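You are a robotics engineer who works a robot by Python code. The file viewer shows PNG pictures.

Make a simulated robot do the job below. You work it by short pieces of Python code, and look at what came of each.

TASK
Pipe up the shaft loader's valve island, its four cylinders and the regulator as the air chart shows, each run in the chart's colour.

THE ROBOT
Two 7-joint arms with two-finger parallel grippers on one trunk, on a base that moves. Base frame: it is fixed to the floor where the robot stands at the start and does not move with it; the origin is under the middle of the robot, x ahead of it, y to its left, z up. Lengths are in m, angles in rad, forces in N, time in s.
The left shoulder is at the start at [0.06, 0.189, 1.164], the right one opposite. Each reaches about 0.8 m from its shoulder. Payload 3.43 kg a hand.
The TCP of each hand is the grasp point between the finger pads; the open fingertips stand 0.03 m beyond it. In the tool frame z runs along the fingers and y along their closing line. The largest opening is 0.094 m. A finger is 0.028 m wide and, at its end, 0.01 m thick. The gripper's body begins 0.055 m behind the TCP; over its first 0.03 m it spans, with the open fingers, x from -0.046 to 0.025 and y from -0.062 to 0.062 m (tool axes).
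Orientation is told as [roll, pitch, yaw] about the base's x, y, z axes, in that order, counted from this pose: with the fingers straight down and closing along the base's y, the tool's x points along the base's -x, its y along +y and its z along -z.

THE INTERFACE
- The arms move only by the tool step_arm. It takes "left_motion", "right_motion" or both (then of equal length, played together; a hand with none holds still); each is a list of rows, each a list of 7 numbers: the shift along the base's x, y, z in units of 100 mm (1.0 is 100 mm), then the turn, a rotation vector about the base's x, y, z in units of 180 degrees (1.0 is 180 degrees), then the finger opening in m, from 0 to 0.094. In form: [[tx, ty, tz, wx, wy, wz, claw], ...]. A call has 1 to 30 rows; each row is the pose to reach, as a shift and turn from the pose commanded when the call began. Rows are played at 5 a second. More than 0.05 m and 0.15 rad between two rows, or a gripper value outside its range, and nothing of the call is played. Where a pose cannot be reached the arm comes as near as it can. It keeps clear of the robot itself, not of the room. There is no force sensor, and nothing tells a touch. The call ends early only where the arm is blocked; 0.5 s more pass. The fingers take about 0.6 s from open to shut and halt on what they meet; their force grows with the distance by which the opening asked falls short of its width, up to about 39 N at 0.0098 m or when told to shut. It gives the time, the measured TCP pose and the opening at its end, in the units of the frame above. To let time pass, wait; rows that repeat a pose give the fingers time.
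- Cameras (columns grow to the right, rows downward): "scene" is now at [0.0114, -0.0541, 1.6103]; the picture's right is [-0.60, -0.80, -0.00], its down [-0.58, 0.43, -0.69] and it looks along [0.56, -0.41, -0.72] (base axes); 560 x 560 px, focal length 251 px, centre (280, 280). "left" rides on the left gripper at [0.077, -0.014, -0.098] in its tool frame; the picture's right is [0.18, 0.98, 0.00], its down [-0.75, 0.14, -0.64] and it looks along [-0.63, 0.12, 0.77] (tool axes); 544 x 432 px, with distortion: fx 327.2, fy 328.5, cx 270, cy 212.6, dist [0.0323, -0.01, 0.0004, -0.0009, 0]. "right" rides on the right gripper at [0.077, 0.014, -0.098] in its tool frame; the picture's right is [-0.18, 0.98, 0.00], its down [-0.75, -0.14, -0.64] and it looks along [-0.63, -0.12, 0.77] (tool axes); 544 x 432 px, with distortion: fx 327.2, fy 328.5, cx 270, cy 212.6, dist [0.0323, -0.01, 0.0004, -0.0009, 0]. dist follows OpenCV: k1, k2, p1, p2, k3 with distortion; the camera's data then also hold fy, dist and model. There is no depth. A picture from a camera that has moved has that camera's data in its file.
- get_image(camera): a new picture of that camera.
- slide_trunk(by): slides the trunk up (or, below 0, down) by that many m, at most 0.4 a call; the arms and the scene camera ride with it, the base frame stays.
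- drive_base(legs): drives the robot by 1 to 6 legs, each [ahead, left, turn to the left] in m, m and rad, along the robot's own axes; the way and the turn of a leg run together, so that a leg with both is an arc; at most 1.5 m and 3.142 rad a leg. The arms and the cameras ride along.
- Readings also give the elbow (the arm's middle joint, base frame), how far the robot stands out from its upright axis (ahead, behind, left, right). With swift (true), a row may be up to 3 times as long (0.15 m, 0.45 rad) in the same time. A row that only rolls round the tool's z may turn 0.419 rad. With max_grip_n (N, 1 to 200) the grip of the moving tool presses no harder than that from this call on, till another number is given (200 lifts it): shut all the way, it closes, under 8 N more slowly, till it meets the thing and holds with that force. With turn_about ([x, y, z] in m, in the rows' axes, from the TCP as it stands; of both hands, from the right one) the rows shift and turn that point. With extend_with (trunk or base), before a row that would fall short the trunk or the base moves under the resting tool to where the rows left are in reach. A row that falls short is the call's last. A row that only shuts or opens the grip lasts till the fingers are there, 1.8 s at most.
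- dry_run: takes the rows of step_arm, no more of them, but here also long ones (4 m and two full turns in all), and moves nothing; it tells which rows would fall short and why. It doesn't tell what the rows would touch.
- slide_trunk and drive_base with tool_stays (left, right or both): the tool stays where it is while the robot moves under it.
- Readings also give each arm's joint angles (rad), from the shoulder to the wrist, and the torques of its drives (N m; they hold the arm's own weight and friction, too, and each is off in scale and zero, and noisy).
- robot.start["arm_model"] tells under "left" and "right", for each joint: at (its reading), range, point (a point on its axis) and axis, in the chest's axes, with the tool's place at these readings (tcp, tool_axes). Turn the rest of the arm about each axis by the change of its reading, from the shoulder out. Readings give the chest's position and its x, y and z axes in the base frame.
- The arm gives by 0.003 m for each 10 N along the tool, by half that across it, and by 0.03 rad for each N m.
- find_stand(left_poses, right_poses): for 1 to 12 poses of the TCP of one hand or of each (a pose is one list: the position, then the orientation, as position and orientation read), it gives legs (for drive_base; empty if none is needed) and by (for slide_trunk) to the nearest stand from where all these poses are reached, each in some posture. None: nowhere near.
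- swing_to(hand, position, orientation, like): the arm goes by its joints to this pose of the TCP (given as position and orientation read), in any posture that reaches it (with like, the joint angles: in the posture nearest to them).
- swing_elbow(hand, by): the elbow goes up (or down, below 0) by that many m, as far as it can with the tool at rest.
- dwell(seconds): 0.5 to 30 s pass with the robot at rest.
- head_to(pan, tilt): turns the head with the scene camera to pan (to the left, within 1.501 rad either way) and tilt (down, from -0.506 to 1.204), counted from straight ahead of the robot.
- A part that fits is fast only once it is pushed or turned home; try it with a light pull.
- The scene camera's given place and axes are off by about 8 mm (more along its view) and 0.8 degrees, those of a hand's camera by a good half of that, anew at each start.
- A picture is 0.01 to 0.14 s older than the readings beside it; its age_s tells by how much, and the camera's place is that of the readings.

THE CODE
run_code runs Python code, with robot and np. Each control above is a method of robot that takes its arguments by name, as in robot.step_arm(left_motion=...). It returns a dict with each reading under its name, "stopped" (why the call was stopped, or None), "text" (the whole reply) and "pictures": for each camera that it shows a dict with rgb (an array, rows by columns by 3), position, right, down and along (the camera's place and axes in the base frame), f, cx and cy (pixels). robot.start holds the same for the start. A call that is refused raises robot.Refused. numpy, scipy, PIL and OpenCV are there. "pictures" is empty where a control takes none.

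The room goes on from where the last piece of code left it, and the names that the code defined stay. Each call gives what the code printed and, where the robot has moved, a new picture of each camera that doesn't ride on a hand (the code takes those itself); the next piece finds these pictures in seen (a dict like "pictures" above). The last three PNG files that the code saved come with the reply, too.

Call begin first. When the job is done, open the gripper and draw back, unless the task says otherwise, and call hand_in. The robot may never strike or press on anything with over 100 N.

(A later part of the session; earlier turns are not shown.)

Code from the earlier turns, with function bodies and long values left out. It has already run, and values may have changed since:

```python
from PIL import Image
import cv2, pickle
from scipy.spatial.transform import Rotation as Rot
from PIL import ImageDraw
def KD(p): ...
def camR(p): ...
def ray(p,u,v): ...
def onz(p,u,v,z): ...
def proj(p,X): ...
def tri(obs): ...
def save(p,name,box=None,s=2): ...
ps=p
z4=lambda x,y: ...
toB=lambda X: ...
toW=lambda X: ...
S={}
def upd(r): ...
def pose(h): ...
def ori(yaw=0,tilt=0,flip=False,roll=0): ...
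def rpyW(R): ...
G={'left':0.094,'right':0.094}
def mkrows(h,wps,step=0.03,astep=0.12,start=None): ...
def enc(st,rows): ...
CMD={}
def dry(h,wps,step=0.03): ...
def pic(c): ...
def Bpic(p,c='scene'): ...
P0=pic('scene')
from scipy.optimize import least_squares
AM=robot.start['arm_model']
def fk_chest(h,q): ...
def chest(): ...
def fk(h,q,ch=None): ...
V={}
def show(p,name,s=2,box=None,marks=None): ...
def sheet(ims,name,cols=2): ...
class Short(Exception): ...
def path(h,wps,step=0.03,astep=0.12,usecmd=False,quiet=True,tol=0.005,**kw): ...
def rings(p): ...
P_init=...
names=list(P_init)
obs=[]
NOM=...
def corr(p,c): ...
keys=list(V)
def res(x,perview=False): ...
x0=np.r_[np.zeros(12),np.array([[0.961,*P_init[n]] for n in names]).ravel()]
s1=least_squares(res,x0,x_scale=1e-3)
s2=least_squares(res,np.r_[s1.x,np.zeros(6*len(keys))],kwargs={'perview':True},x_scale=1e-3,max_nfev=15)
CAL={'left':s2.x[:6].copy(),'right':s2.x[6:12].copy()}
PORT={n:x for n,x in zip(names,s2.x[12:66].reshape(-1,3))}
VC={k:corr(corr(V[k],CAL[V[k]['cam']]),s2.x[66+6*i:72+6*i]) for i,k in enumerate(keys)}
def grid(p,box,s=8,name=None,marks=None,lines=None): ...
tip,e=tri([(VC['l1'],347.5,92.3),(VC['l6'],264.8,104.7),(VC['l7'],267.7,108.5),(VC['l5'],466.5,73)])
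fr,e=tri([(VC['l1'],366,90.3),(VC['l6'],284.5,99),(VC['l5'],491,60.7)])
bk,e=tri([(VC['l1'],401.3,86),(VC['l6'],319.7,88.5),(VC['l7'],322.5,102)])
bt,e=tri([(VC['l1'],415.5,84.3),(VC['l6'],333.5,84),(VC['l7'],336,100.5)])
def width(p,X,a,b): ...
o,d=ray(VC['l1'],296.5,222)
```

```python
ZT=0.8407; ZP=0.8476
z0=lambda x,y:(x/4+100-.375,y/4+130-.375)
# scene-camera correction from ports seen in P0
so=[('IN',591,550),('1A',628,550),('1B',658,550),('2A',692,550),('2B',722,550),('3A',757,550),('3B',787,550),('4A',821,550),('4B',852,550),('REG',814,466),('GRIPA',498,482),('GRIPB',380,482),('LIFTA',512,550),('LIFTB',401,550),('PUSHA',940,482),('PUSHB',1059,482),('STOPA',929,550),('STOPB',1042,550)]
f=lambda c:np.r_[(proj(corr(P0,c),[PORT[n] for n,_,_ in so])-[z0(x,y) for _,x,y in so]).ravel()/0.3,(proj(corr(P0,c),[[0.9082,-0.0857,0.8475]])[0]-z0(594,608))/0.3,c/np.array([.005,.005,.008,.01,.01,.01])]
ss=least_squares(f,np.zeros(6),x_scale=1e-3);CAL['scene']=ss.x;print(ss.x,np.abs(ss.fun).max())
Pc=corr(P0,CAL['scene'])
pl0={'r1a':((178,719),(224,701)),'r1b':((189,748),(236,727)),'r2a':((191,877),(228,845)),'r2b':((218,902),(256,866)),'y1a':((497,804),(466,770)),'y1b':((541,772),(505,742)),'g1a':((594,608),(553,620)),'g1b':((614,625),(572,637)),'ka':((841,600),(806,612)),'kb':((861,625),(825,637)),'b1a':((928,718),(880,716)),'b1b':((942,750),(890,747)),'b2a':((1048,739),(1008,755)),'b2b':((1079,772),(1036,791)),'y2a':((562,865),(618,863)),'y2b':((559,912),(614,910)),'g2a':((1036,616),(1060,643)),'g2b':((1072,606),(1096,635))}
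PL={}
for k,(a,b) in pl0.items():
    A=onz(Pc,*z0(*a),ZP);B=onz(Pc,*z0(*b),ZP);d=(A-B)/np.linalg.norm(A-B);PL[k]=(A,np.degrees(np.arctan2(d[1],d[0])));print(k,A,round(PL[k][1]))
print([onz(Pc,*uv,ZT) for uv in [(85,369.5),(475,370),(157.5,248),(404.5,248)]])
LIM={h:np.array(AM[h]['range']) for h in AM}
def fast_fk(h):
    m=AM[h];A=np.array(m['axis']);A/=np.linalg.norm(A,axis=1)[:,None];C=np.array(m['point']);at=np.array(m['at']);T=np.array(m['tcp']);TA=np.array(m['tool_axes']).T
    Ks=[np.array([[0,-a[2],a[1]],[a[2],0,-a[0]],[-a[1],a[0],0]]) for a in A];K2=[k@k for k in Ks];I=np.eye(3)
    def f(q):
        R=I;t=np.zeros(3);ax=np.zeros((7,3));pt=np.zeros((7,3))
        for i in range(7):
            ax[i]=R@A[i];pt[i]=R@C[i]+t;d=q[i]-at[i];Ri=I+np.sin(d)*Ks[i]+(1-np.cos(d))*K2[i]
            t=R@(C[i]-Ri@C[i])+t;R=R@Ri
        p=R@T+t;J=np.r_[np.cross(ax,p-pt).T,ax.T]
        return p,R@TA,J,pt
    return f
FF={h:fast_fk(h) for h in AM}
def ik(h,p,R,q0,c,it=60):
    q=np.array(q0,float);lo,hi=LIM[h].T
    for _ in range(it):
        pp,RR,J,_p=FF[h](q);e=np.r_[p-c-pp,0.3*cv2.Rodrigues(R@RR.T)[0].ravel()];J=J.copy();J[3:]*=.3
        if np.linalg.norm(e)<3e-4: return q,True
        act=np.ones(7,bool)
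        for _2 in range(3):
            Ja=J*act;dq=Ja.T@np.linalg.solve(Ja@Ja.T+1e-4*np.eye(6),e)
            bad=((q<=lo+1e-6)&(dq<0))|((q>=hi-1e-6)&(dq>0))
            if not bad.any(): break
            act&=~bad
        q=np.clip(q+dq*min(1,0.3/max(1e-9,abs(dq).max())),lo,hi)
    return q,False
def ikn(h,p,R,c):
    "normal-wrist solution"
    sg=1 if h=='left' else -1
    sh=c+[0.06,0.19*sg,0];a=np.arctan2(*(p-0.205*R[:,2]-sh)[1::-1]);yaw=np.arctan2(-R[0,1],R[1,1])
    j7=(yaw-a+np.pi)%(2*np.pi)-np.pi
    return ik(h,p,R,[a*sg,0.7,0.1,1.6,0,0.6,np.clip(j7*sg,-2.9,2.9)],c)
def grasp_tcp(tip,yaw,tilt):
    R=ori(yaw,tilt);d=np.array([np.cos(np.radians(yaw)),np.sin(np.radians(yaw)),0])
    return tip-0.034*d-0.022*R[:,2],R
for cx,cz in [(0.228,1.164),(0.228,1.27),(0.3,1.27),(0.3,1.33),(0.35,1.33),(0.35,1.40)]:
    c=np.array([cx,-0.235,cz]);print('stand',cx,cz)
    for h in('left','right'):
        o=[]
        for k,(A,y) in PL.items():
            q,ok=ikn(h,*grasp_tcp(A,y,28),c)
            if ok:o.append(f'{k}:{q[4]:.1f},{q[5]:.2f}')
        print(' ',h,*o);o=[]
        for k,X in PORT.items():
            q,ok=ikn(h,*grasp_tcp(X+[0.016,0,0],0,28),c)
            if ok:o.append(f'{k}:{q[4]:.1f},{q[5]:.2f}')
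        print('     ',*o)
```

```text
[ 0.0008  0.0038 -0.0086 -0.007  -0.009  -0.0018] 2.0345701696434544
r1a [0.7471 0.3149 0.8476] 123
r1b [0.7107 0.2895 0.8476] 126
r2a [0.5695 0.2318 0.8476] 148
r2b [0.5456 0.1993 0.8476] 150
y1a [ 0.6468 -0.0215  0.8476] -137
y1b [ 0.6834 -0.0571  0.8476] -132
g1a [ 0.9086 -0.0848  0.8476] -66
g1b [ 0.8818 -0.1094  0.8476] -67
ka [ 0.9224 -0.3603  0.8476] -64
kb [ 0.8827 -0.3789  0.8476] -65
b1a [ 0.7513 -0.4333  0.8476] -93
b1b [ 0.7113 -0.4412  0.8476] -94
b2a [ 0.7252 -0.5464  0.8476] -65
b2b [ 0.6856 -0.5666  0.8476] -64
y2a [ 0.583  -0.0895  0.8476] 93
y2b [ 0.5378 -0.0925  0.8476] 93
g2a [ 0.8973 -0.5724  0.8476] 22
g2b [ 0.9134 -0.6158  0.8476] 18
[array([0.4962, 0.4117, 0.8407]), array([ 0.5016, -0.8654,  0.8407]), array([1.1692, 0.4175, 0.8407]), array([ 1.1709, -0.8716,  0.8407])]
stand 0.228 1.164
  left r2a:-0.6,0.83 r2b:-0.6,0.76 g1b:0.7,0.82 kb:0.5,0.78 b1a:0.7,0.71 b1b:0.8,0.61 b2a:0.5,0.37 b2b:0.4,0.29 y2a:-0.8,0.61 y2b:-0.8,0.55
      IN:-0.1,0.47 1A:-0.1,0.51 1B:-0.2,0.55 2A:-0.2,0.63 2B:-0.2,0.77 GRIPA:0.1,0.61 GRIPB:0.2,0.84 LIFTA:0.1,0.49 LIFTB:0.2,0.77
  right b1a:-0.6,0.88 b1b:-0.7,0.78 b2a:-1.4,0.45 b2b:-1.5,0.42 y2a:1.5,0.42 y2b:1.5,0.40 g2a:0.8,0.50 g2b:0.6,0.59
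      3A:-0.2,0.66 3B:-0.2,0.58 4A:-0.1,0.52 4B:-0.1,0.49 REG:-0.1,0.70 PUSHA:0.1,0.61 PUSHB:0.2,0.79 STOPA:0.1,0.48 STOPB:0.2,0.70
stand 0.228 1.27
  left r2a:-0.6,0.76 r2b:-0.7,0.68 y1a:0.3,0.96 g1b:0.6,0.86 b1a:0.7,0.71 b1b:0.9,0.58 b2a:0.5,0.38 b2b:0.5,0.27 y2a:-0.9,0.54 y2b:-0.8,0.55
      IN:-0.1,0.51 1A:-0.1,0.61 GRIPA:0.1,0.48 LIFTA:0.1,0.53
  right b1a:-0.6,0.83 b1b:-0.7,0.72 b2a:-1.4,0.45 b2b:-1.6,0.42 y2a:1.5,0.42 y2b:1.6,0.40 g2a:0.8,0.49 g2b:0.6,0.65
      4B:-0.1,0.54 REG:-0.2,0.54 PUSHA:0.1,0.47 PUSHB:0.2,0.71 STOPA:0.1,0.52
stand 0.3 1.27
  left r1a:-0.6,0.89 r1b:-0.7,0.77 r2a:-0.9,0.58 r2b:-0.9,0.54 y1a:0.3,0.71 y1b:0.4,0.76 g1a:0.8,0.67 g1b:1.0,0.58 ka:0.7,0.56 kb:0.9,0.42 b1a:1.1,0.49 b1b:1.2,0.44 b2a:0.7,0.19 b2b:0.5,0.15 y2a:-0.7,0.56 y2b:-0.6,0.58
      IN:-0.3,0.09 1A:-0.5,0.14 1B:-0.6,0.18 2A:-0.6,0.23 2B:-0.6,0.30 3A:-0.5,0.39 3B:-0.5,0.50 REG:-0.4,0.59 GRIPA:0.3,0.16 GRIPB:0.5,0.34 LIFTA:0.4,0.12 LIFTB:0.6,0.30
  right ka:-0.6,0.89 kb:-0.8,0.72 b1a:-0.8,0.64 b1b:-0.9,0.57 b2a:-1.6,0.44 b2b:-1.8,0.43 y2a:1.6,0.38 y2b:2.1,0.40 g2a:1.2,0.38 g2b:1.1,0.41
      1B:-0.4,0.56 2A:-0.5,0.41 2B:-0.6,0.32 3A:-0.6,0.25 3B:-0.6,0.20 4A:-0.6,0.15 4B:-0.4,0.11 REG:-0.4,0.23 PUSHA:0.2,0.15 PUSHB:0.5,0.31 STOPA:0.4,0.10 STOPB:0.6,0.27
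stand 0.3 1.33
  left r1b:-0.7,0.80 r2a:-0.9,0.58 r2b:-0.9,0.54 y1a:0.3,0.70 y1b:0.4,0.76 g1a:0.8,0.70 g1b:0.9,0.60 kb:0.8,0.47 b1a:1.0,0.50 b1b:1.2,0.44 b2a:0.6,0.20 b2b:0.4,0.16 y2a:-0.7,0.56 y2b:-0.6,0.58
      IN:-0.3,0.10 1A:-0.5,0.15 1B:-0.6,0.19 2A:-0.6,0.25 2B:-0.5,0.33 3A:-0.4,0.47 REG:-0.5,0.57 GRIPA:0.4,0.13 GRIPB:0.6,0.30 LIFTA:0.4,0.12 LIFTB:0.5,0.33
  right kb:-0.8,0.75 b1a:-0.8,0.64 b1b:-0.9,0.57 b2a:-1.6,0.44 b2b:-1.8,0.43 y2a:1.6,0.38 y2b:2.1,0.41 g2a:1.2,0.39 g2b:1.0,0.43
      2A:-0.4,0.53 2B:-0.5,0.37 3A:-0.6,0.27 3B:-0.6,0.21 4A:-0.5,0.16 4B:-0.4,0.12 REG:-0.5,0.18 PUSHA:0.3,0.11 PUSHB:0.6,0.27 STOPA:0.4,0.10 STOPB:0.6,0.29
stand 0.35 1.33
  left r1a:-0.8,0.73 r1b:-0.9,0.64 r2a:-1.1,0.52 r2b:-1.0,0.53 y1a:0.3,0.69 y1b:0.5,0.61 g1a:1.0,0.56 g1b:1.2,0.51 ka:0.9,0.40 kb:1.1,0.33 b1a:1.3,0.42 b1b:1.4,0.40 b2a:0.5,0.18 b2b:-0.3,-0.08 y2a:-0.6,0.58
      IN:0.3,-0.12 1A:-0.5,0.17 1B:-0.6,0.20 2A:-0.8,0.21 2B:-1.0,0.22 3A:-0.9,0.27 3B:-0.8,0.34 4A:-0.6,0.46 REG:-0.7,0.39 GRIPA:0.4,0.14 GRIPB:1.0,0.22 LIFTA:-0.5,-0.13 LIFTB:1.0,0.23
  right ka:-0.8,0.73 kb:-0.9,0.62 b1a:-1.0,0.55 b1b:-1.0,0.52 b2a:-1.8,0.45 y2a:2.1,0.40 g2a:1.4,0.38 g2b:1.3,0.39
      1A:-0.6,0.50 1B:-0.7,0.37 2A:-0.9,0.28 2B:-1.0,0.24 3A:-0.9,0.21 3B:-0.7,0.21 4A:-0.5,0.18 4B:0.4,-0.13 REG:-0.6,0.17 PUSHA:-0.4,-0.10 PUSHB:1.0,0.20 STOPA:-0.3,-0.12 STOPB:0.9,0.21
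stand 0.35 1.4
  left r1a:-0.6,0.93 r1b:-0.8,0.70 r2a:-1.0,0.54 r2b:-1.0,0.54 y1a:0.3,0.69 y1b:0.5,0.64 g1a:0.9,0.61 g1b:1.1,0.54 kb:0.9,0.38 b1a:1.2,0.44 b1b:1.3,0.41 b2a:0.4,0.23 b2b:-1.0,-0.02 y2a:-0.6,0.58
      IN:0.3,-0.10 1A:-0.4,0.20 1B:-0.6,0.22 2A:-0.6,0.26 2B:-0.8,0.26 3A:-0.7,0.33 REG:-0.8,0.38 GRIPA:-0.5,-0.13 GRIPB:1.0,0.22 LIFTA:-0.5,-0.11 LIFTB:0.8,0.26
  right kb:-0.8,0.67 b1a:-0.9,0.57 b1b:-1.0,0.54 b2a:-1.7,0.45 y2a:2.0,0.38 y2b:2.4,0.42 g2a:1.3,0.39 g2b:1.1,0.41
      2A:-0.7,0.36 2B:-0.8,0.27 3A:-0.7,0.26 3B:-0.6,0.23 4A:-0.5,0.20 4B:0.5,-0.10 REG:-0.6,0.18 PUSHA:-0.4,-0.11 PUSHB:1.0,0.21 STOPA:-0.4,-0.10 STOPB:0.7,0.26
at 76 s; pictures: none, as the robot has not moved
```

```python
print('rail',tri([(Bpic(ps),176.5,368),(P0,167.5,379.5)]))
r=upd(robot.slide_trunk(by=0.105)); print(chest()[0])
def swing(h,p,R,like=None):
    if like is None:
        like,ok=ikn(h,np.array(p,float),R,chest()[0]); assert ok,like
    r=upd(robot.swing_to(hand=h,position=[float(x) for x in toW(p)],orientation=[float(x) for x in rpyW(R)],like=[float(x) for x in like]))
    CMD[h]=(np.array(p,float),R); print(h,'swung',pose(h)[0],S[h+'_joint angles'],r['stopped'])
    return r
print(S['right_joint angles'])
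swing('left',[0.60,0.16,1.10],ori(20,10))
swing('right',[0.60,-0.63,1.10],ori(-20,10))
print(chest()[0],S['stands out'])
```

```text
rail (array([0.7376, 0.3718, 0.2987]), [array([-0.,  0.]), array([ 0. , -0.1])])
[ 0.2296 -0.2365  1.2671]
[0.14, -0.051, 1.222, 1.269, -2.377, -0.12, 2.269]
left swung [0.5996 0.1598 1.1009] [0.604, 0.592, -0.187, 2.257, 0.136, 0.312, -0.38] None
right swung [ 0.6005 -0.6299  1.1002] [0.613, 0.302, 0.368, 1.95, 0.126, 0.358, -0.379] None
[ 0.2281 -0.2348  1.2652] [0.412, 0.239, 0.457, 0.459]
at 84 s; pictures: scene
```

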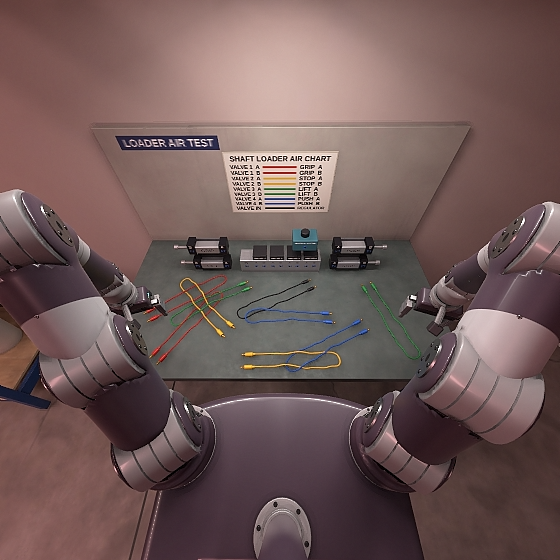

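```python
r=upd(robot.drive_base(legs=[[0.067,0,0]])); print(chest()[0],r['stopped'])
def pic(c):
    p=Bpic(robot.get_image(camera=c)['pictures'][c],c)
    return corr(p,CAL[c])
path('left',[([0.74,0.05,1.06],ori(0,10),0.0135),([0.74,-0.13,1.03],ori(0,0))],quiet=False);print(S['left_joint angles'])
path('right',[([0.72,-0.5,1.06],ori(30,10)),([0.72,-0.27,1.03],ori(90,30))],quiet=False);print(S['right_joint angles'])
upd(robot.dwell(seconds=0.5))
F1=pic('right');F2=pic('left');Lp=pose('left')
mk=[Lp[0]+Lp[1]@np.array([x,-0.007,z]) for x in(-0.014,0,0.014) for z in(0,0.01,0.02,0.03)]
show(F1,'a.png',3,marks=proj(F1,mk))
mk=[Lp[0]+Lp[1]@np.array([x,y,z]) for x in(-0.014,0,0.014) for z in(0,0.03) for y in(-.00675,.00675)]
show(F2,'b.png',3,marks=proj(F2,mk))
```

```text
[ 0.2968 -0.2344  1.2663] None
left at [ 0.7405 -0.1315  1.0286] err mm [ 0.5 -1.5 -1.4] deg [-0.1 -0.1  0.4] gap 0.0139
[-0.216, 0.834, -0.098, 1.981, 0.005, 0.421, 0.215]
right at [ 0.7194 -0.2688  1.0284] err mm [-0.6  1.2 -1.6] deg [-0.3 -0.1  0.2] gap 0.0942
[-0.143, 0.337, 0.908, 1.429, 0.986, 0.63, -2.29]
at 93 s; pictures: scene, a.png, b.png
```

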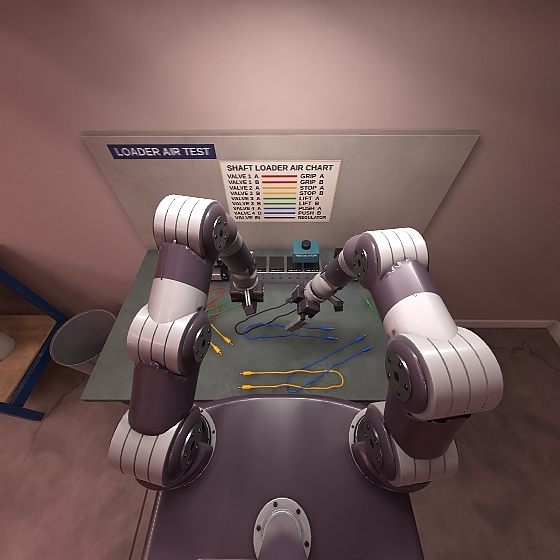

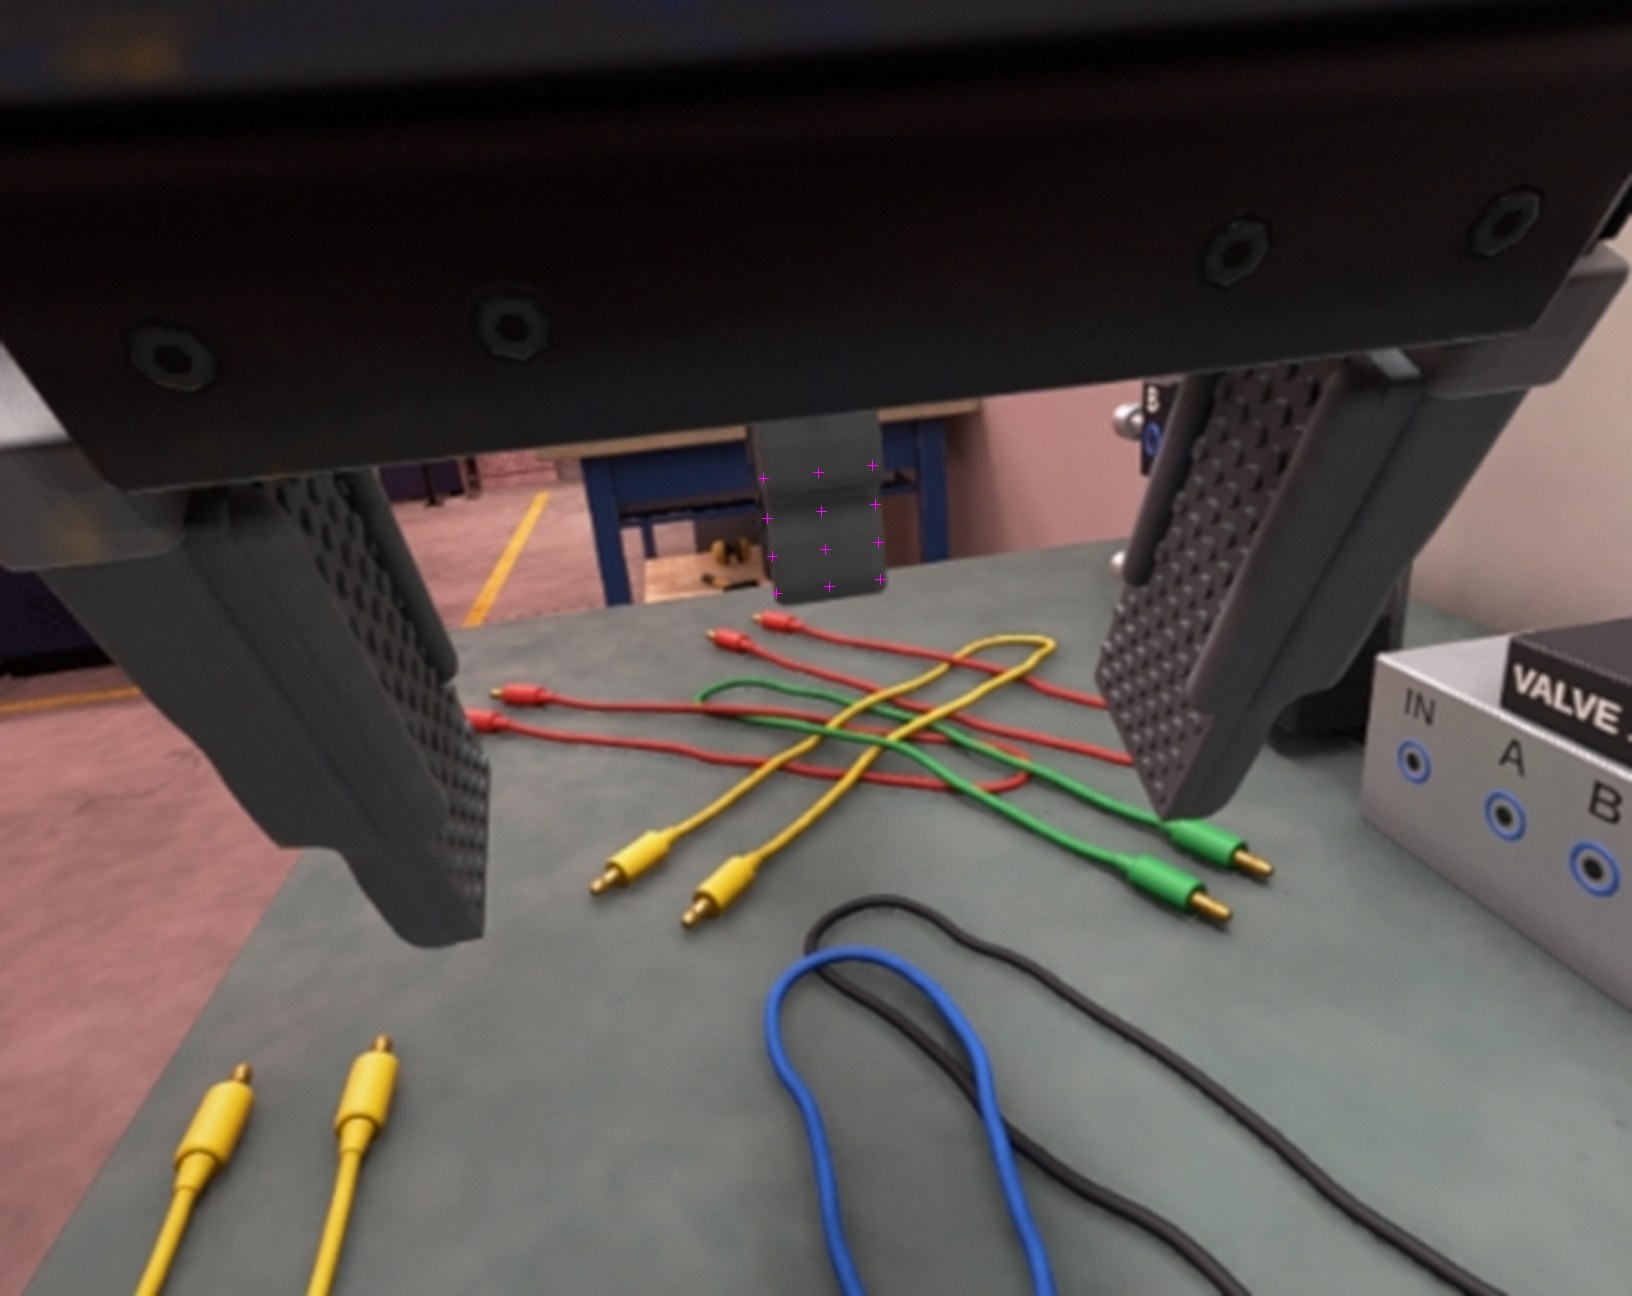

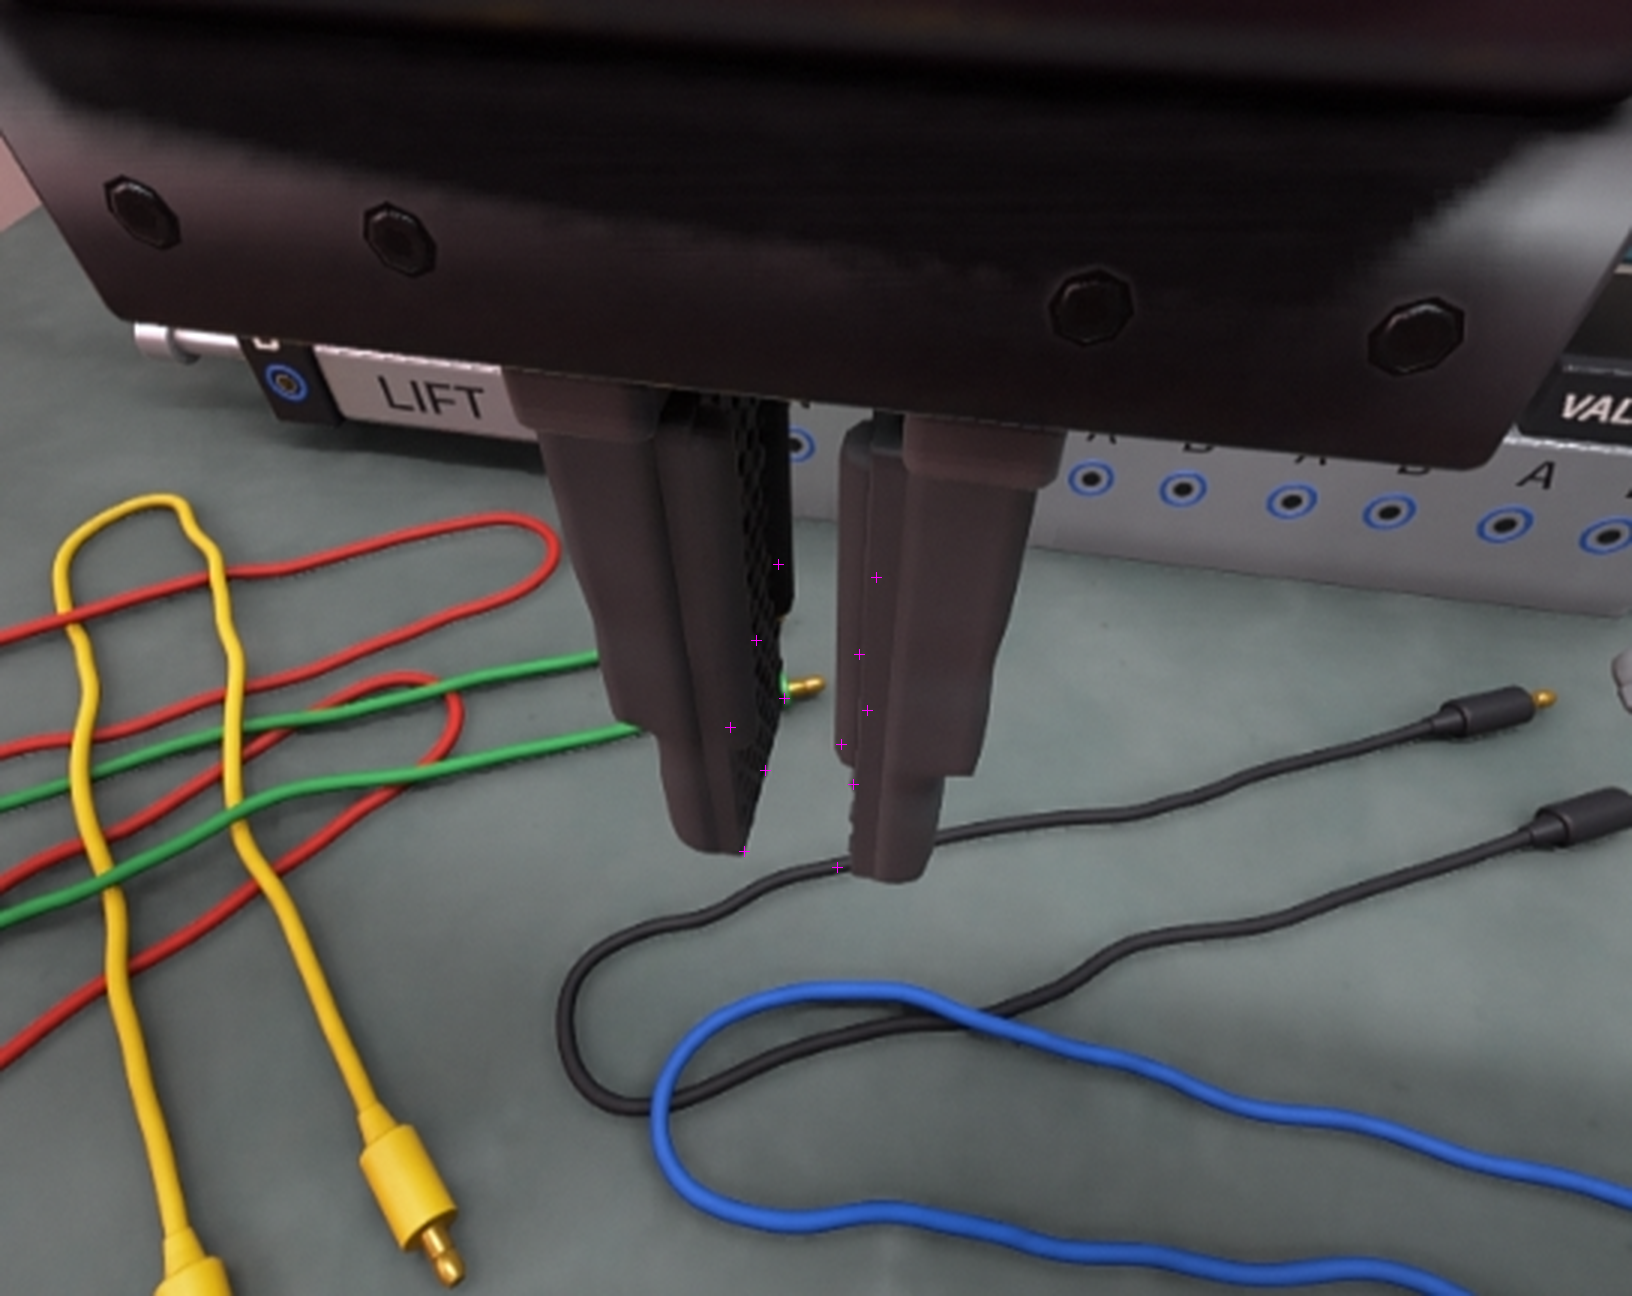

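```python
path('right',[([0.74,-0.29,1.19],ori(85,35))],quiet=False);print(S['right_joint angles'])
upd(robot.dwell(seconds=0.5))
F3=pic('right');Lp=pose('left')
mk=[Lp[0]+Lp[1]@np.array([x,0,z]) for x in(-0.06,-0.046,0,0.025,0.077) for z in(0.03,0,-0.055,-0.085,-0.098,-0.12)]
show(F3,'a.png',3,marks=proj(F3,mk))
```

```text
right at [ 0.7399 -0.2879  1.1916] err mm [-0.1  2.1  1.6] deg [-0.1  0.3  0.2] gap 0.0942
[-0.047, 0.093, 0.668, 1.534, 0.785, 0.929, -1.95]
at 95 s; pictures: scene, a.png
```

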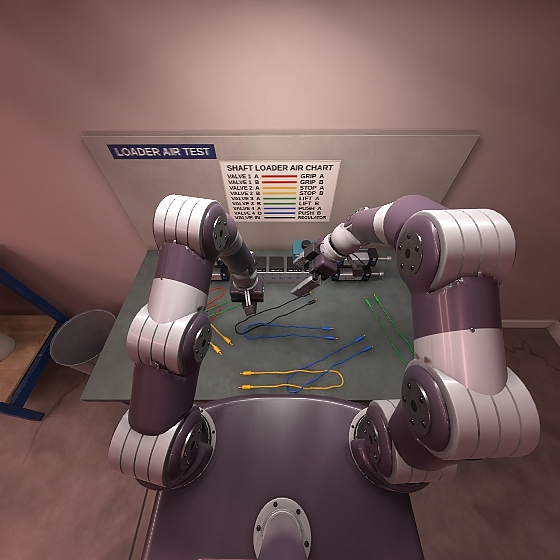

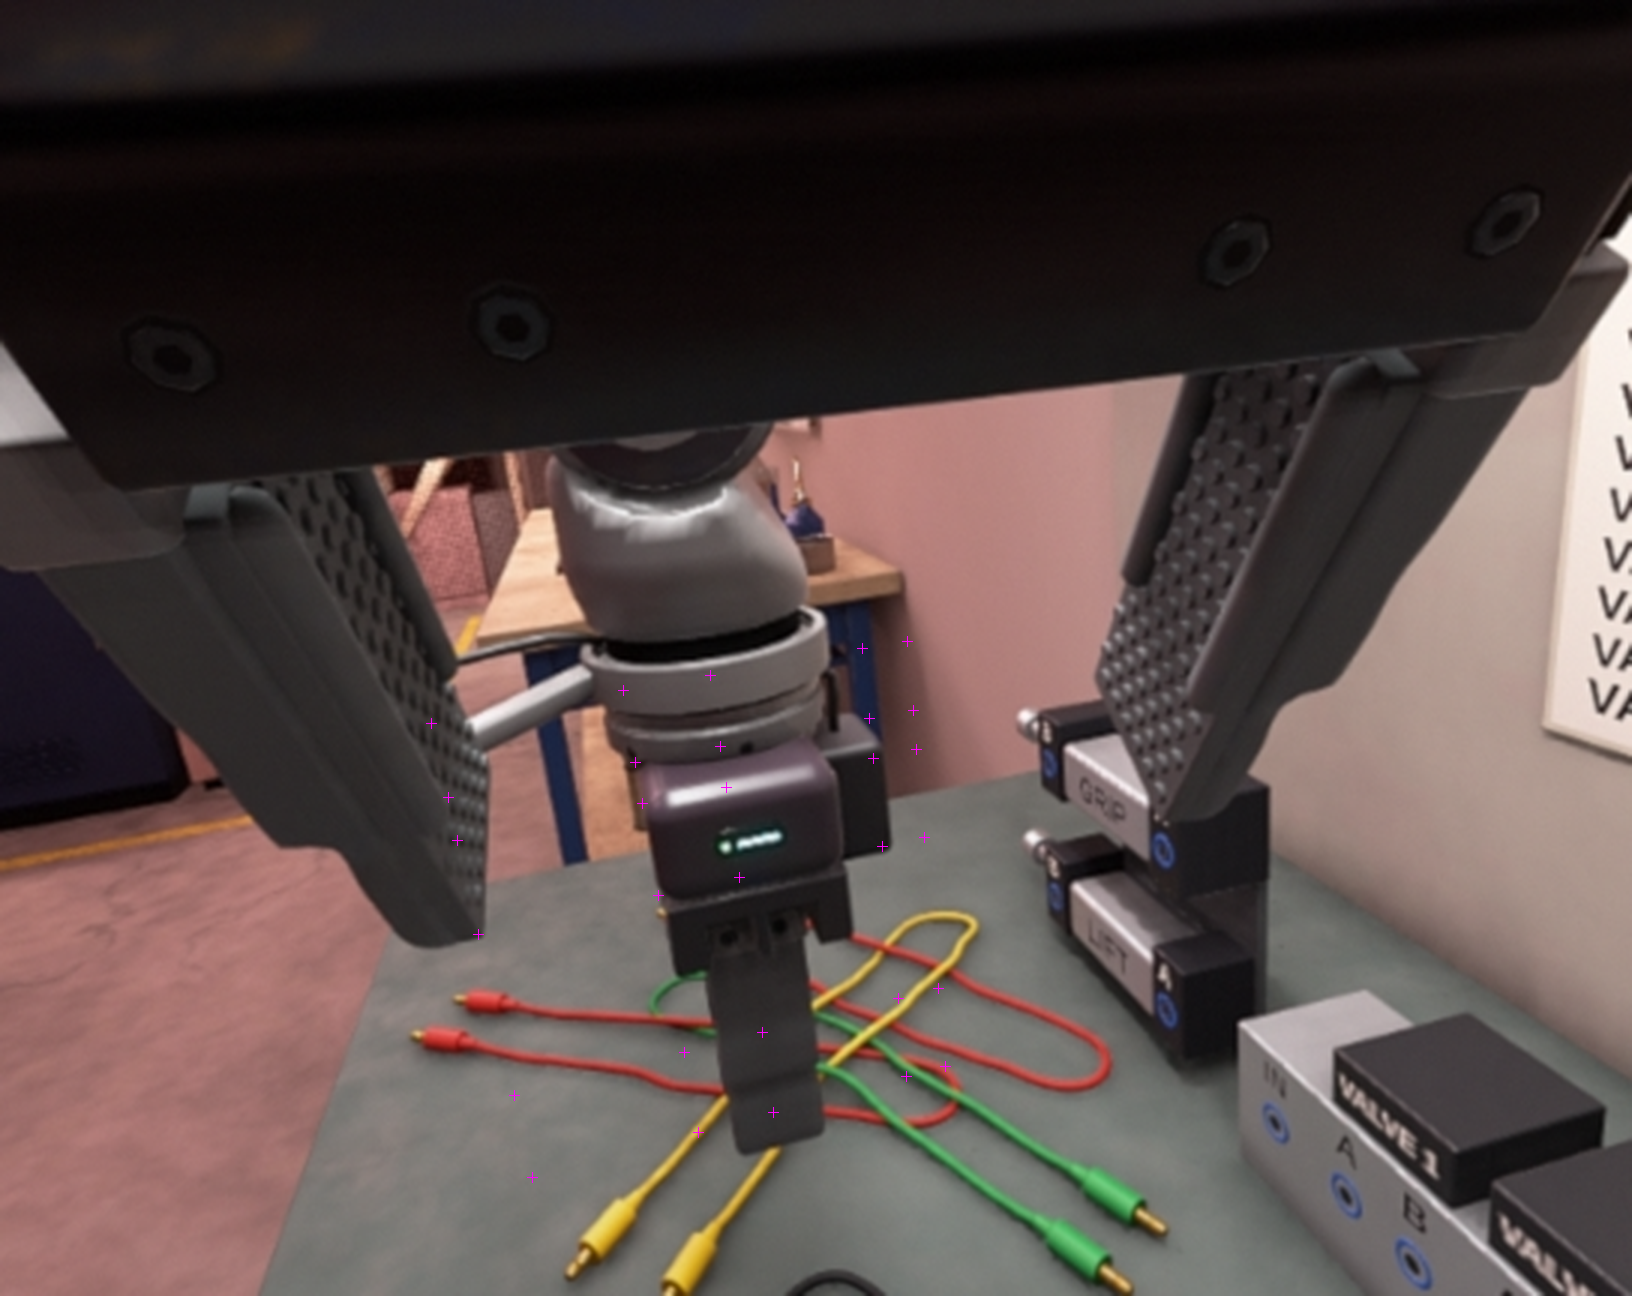

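```python
PARK={'left':([0.60,0.16,1.10],ori(20,5)),'right':([0.60,-0.63,1.10],ori(-20,5))}
path('right',[([0.68,-0.5,1.15],ori(30,10)),PARK['right']],step=0.04);print(S['right_joint angles'])
from scipy.optimize import minimize
DIM=dict(lp=0.0145,rp=0.003,lb=0.026,rb=0.00675,lt=0.010,r1=0.0042,r2=0.0027)
ANG=np.linspace(0,2*np.pi,32,endpoint=False)
def fproj(p,X):
    c=(X-p['position'])@camR(p);x=c[:,0]/c[:,2];y=c[:,1]/c[:,2];k1,k2,p1,p2,_=p.get('dist',np.zeros(5));r2=x*x+y*y;k=1+k1*r2+k2*r2*r2
    return np.c_[(x*k+2*p1*x*y+p2*(r2+2*x*x))*p['f']+p['cx'],(y*k+p1*(r2+2*y*y)+2*p2*x*y)*p.get('fy',p['f'])+p['cy']]
def polys(p,tip,d,D=None):
    D=D or DIM
    a=np.cross(d,[0,0,1.]);a/=np.linalg.norm(a);b=np.cross(d,a);C=np.outer(np.cos(ANG),a)+np.outer(np.sin(ANG),b)
    rp=D['rp'];e=D['lp']+D['lb']
    parts=[[(0,.3*rp),(.0006,.6*rp),(.0015,.83*rp),(.0028,.97*rp),(.004,rp),(D['lp'],rp)],[(D['lp'],D['rb']),(e,D['rb'])],[(e,D['r1']),(e+D['lt'],D['r2'])]]
    return [cv2.convexHull(fproj(p,np.concatenate([tip-s*d+r*C for s,r in pt])).astype(np.float32))[:,0] for pt in parts]
def rend(ps,box,ss=6):
    w,h=box[2]-box[0],box[3]-box[1];m=np.zeros((h*ss,w*ss),np.uint8)
    for P in ps: cv2.fillConvexPoly(m,np.round((((P-box[:2])+.5)*ss-.5)*16).astype(np.int32),255,cv2.LINE_8,4)
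    return cv2.resize(m,(w,h),interpolation=cv2.INTER_AREA)/255.
def probs(p,col):
    im=p['rgb'].astype(float);R,Gc,B=im.transpose(2,0,1);n=im.mean(2)+12
    sg=lambda x,a,b:np.clip((x-a)/(b-a),0,1)
    brass=sg(np.minimum((R-B),2.2*(Gc-B))/n,0.15,0.65)*sg((R-Gc)/n,-0.1,0.05)
    if col=='g': c=sg((Gc-np.maximum(R,B))/n,0.12,0.45)
    if col=='r': c=sg((R-np.maximum(Gc,B))/n,0.12,0.75)
    if col=='b': c=sg((B-np.maximum(R,Gc))/n,0.08,0.45)
    if col=='y': c=sg((np.minimum(R,Gc)-B)/n,0.12,0.6)
    if col=='k': c=sg((B-Gc)/n,-0.01,0.045)*sg(n,135,110)
    return c,brass
def pbox(ps,m=8):
    A=np.concatenate(ps);return np.array([max(0,int(A[:,0].min())-m),max(0,int(A[:,1].min())-m),min(544,int(A[:,0].max())+m),min(432,int(A[:,1].max())+m)])
def pcost(p,pr,col,tip,d,box,D=None,W=None):
    ps=polys(p,tip,d,D);sl=np.s_[box[1]:box[3],box[0]:box[2]]
    c,b=pr[0][sl],pr[1][sl];al=rend(ps,box);W=1 if W is None else W[sl]
    cost=(W*al*(1-2*np.maximum(c,b))).sum()
    if col!='y':
        bar=rend(ps[1:],box);cost+=(W*(al-bar)*(1-2*b)).sum()*(2 if col=='k' else 1)+(W*bar*np.clip(b-c,0,1)).sum()
    return cost
dvec=lambda yaw,pit=0:np.array([np.cos(yaw)*np.cos(pit),np.sin(yaw)*np.cos(pit),np.sin(pit)])
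def nm(f,x0,st,it=400):
    x0=np.array(x0,float);st=np.array(st,float);n=len(x0)
    r=minimize(lambda z:f(x0+z*st),np.zeros(n),method='Nelder-Mead',options=dict(initial_simplex=np.r_[[np.zeros(n)],np.eye(n)],xatol=0.01,fatol=0.05,maxfev=it))
    return x0+r.x*st,r.fun
vs=[VC[k] for k in('l1','l5','l6','l7')];prs=[probs(p,'g') for p in vs]
t0=np.array([0.9082,-0.0857,0.8475]);bx=[pbox(polys(p,t0,dvec(-1.14))) for p in vs]
def f(x):
    D=dict(DIM,lp=x[5],rp=x[6],lb=x[7],rb=x[8],r1=x[9],r2=x[10])
    return sum(pcost(p,pr,'g',x[:3],dvec(x[3],x[4]),b,D) for p,pr,b in zip(vs,prs,bx))
x=[*t0,-1.14,0,.0145,.003,.026,.00675,.0042,.0027]
for i in range(2): x,c=nm(f,x,[5e-4]*3+[.02,.02]+[4e-4]*6,1200);print(x*1000,c)
sheet([grid(p,tuple(b),6,lines=[np.r_[q,q[:1]] for q in polys(p,x[:3],dvec(x[3],x[4]),dict(DIM,lp=x[5],rp=x[6],lb=x[7],rb=x[8],r1=x[9],r2=x[10]))]) for p,b in zip(vs,bx)],'a.png')
```

```text
[0.717, 0.052, 0.681, 1.908, 0.065, 0.415, -0.422]
[  908.1316   -85.4683   847.4439 -1135.5384    -0.5015    14.278      2.973     26.1854     6.9192     4.4823     3.2265] -4824.017666315345
[  908.1201   -85.4427   847.4034 -1135.5003    -0.3888    14.2585     2.9731    26.3964     6.9174     4.6505     3.0557] -4827.308891521208
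at 99 s; pictures: scene, a.png
```

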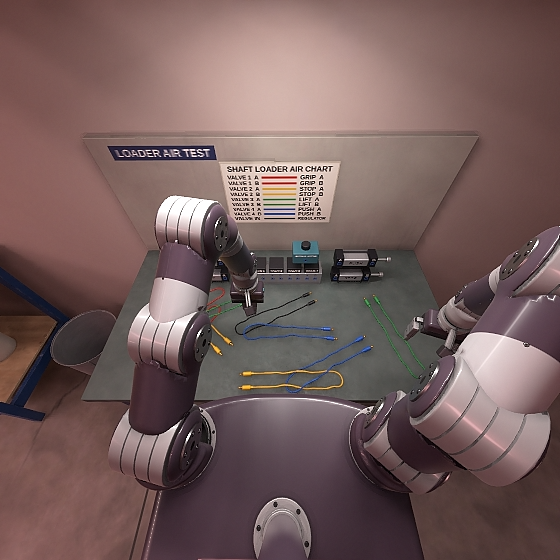

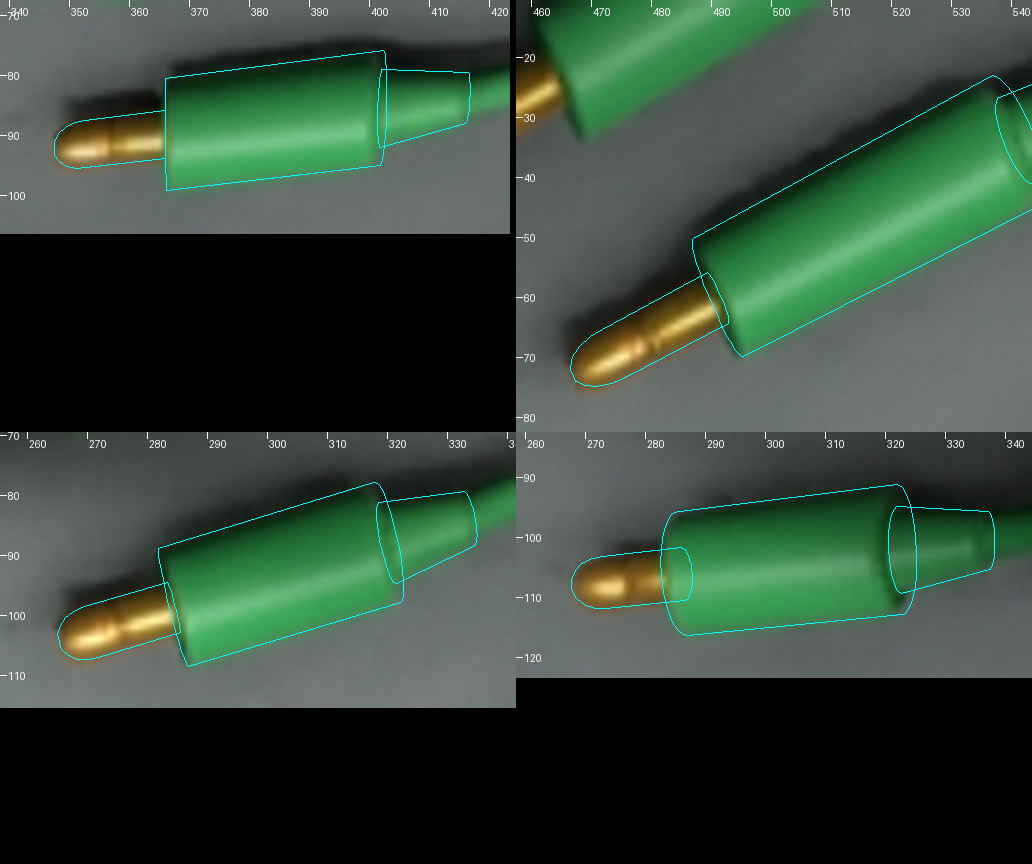

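```python
DIM.update(lp=0.0143,lb=0.0262,rb=0.00685,r1=0.0045,r2=0.003)
TILT=22
NOM={'left':(np.array([0.0770,-0.0145,-0.098]),NOM['left'][1]),'right':(np.array([0.0770,0.0145,-0.098]),NOM['right'][1])}
NOM={h:(np.mean([p['R'].T@(p['position']-p['tcp']) for p in V.values() if p['cam']==h],0),NOM[h][1]) for h in NOM}
MNT={h:(NOM[h][0]+NOM[h][1]@CAL[h][:3],NOM[h][1]@Rot.from_rotvec(CAL[h][3:]).as_matrix()) for h in NOM}
def setcam(p,tcp,R):
    q=dict(p);m=MNT[p['cam']];q['position']=tcp+R@m[0];q['right'],q['down'],q['along']=(R@m[1]).T;q['tcp'],q['R']=tcp,R;return q
def cam2tool(p):
    m=MNT[p['cam']];R=camR(p)@m[1].T;return p['position']-R@m[0],R
def pic(c):
    p=corr(Bpic(robot.get_image(camera=c)['pictures'][c],c),CAL[c])
    if c=='scene': return p
    t,R=cam2tool(p);p['read']=(p['tcp'],p['R'])
    Rm=Rot.from_matrix([R,p['R']]).mean().as_matrix()
    pos=(p['position']+p['tcp']+Rm@MNT[c][0])/2
    return setcam(p,pos-Rm@MNT[c][0],Rm)
def locate(p,sp=8e-4,sa=1.5e-3,verbose=False,gate=7):
    rs=rings(p);ns=list(PORT);X=np.array([PORT[n] for n in ns]);front=(X-p['position'])@p['along']>0.03
    uv=fproj(p,X);m=[]
    for u,v,a,b in rs:
        dd=np.linalg.norm(uv-[u,v],axis=1)+1e3*~front;j=dd.argmin()
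        if dd[j]<gate:m.append((j,u,v))
    if not m: return p,[]
    m=np.array(m);J=m[:,0].astype(int)
    f=lambda c:np.r_[(fproj(corr(p,c),X[J])-m[:,1:]).ravel()/0.15,c[:3]/sp,c[3:]/sa]
    s=least_squares(f,np.zeros(6),x_scale=1e-3,loss='soft_l1',f_scale=2);q=corr(p,s.x);q=setcam(q,*cam2tool(q))
    if verbose: print('  rings',[ns[j] for j in J],'res',np.abs(s.fun[:2*len(J)]).max().round(1)*.15,'shift mm',np.round((q['tcp']-p['tcp'])*1e3,1))
    return q,[ns[j] for j in J]
def rel(h,dp=(0,0,0),rv=(0,0,0),g=None,n=1,hold=0,**kw):
    g=G[h] if g is None else g
    rows=[[*map(float,toW(dp)*10*i/n),*map(float,toW(rv)/np.pi*i/n),float(g)] for i in range(1,n+1)]
    rows+=[rows[-1]]*hold
    r=upd(robot.step_arm(**{h+'_motion':rows},**kw));G[h]=g
    odd=[l for l in r['text'].split('\n') if 'reach' in l or 'block' in l or 'short' in l]
    if r['stopped'] or odd: print('!!',r['stopped'],odd)
    return r
path('left',[([0.85,-0.2,0.96],ori(0,TILT),0.05),([0.89,-0.2,0.915],None)],quiet=False)
prev=None
for dp in [(0,0,0),(0,.001,0),(0,.001,0),(0,-.001,0),(0,0,.001),(0,0,.001),(0,0,-.001),(0,0,-.001),(0.01,0,0),(0.01,0,0)]:
    rel('left',dp,hold=1);p=pic('left');q,n=locate(p,verbose=prev is None)
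    if prev is not None: print(dp,'seen',np.round((q['tcp']-prev[0])*1e3,2),'read',np.round((pose('left')[0]-prev[1])*1e3,2),'shift',np.round((q['tcp']-p['tcp'])*1e3,1),len(n))
    prev=(q['tcp'],pose('left')[0])
show(q,'a.png',2)
```

```text
left at [ 0.8914 -0.1981  0.9189] err mm [1.4 1.9 3.9] deg [-0.2 -0.  -0.4] gap 0.0498
  rings ['IN', '2A', '3B', '4A'] res 0.03 shift mm [ 0.2 -1.2 -0.4]
(0, 0.001, 0) seen [-0.38  1.47  0.08] read [-0.59  0.83  0.1 ] shift [ 0.3 -0.4 -0.5] 4
(0, 0.001, 0) seen [-0.02  1.62 -1.02] read [ 0.14  1.16 -2.8 ] shift [0.4 0.3 0.7] 4
(0, -0.001, 0) seen [-0.07 -0.75  0.02] read [ 0.12 -0.27 -0.4 ] shift [-0.1  0.6  0.7] 4
(0, 0, 0.001) seen [ 0.07 -0.31 -0.  ] read [0.05 0.13 0.  ] shift [-0.   0.2  0.7] 4
(0, 0, 0.001) seen [-0.77 -0.05  1.96] read [-1.11  0.28  2.9 ] shift [ 0.1  0.  -0. ] 4
(0, 0, -0.001) seen [ 0.14  0.33 -0.97] read [ 0.62 -0.16 -1.4 ] shift [ 0.4 -0.2 -0. ] 4
(0, 0, -0.001) seen [-0.29 -0.05 -0.19] read [0.  0.  0.1] shift [ 0.1 -0.2 -0.2] 4
(0.01, 0, 0) seen [10.1   1.05 -1.54] read [ 9.81  0.08 -0.7 ] shift [ 0.2 -0.3 -0.5] 3
(0.01, 0, 0) seen [10.57 -1.05 -0.46] read [10.18  0.47 -0.6 ] shift [ 0.2 -0.2 -0.1] 4
at 108 s; pictures: scene, a.png
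```

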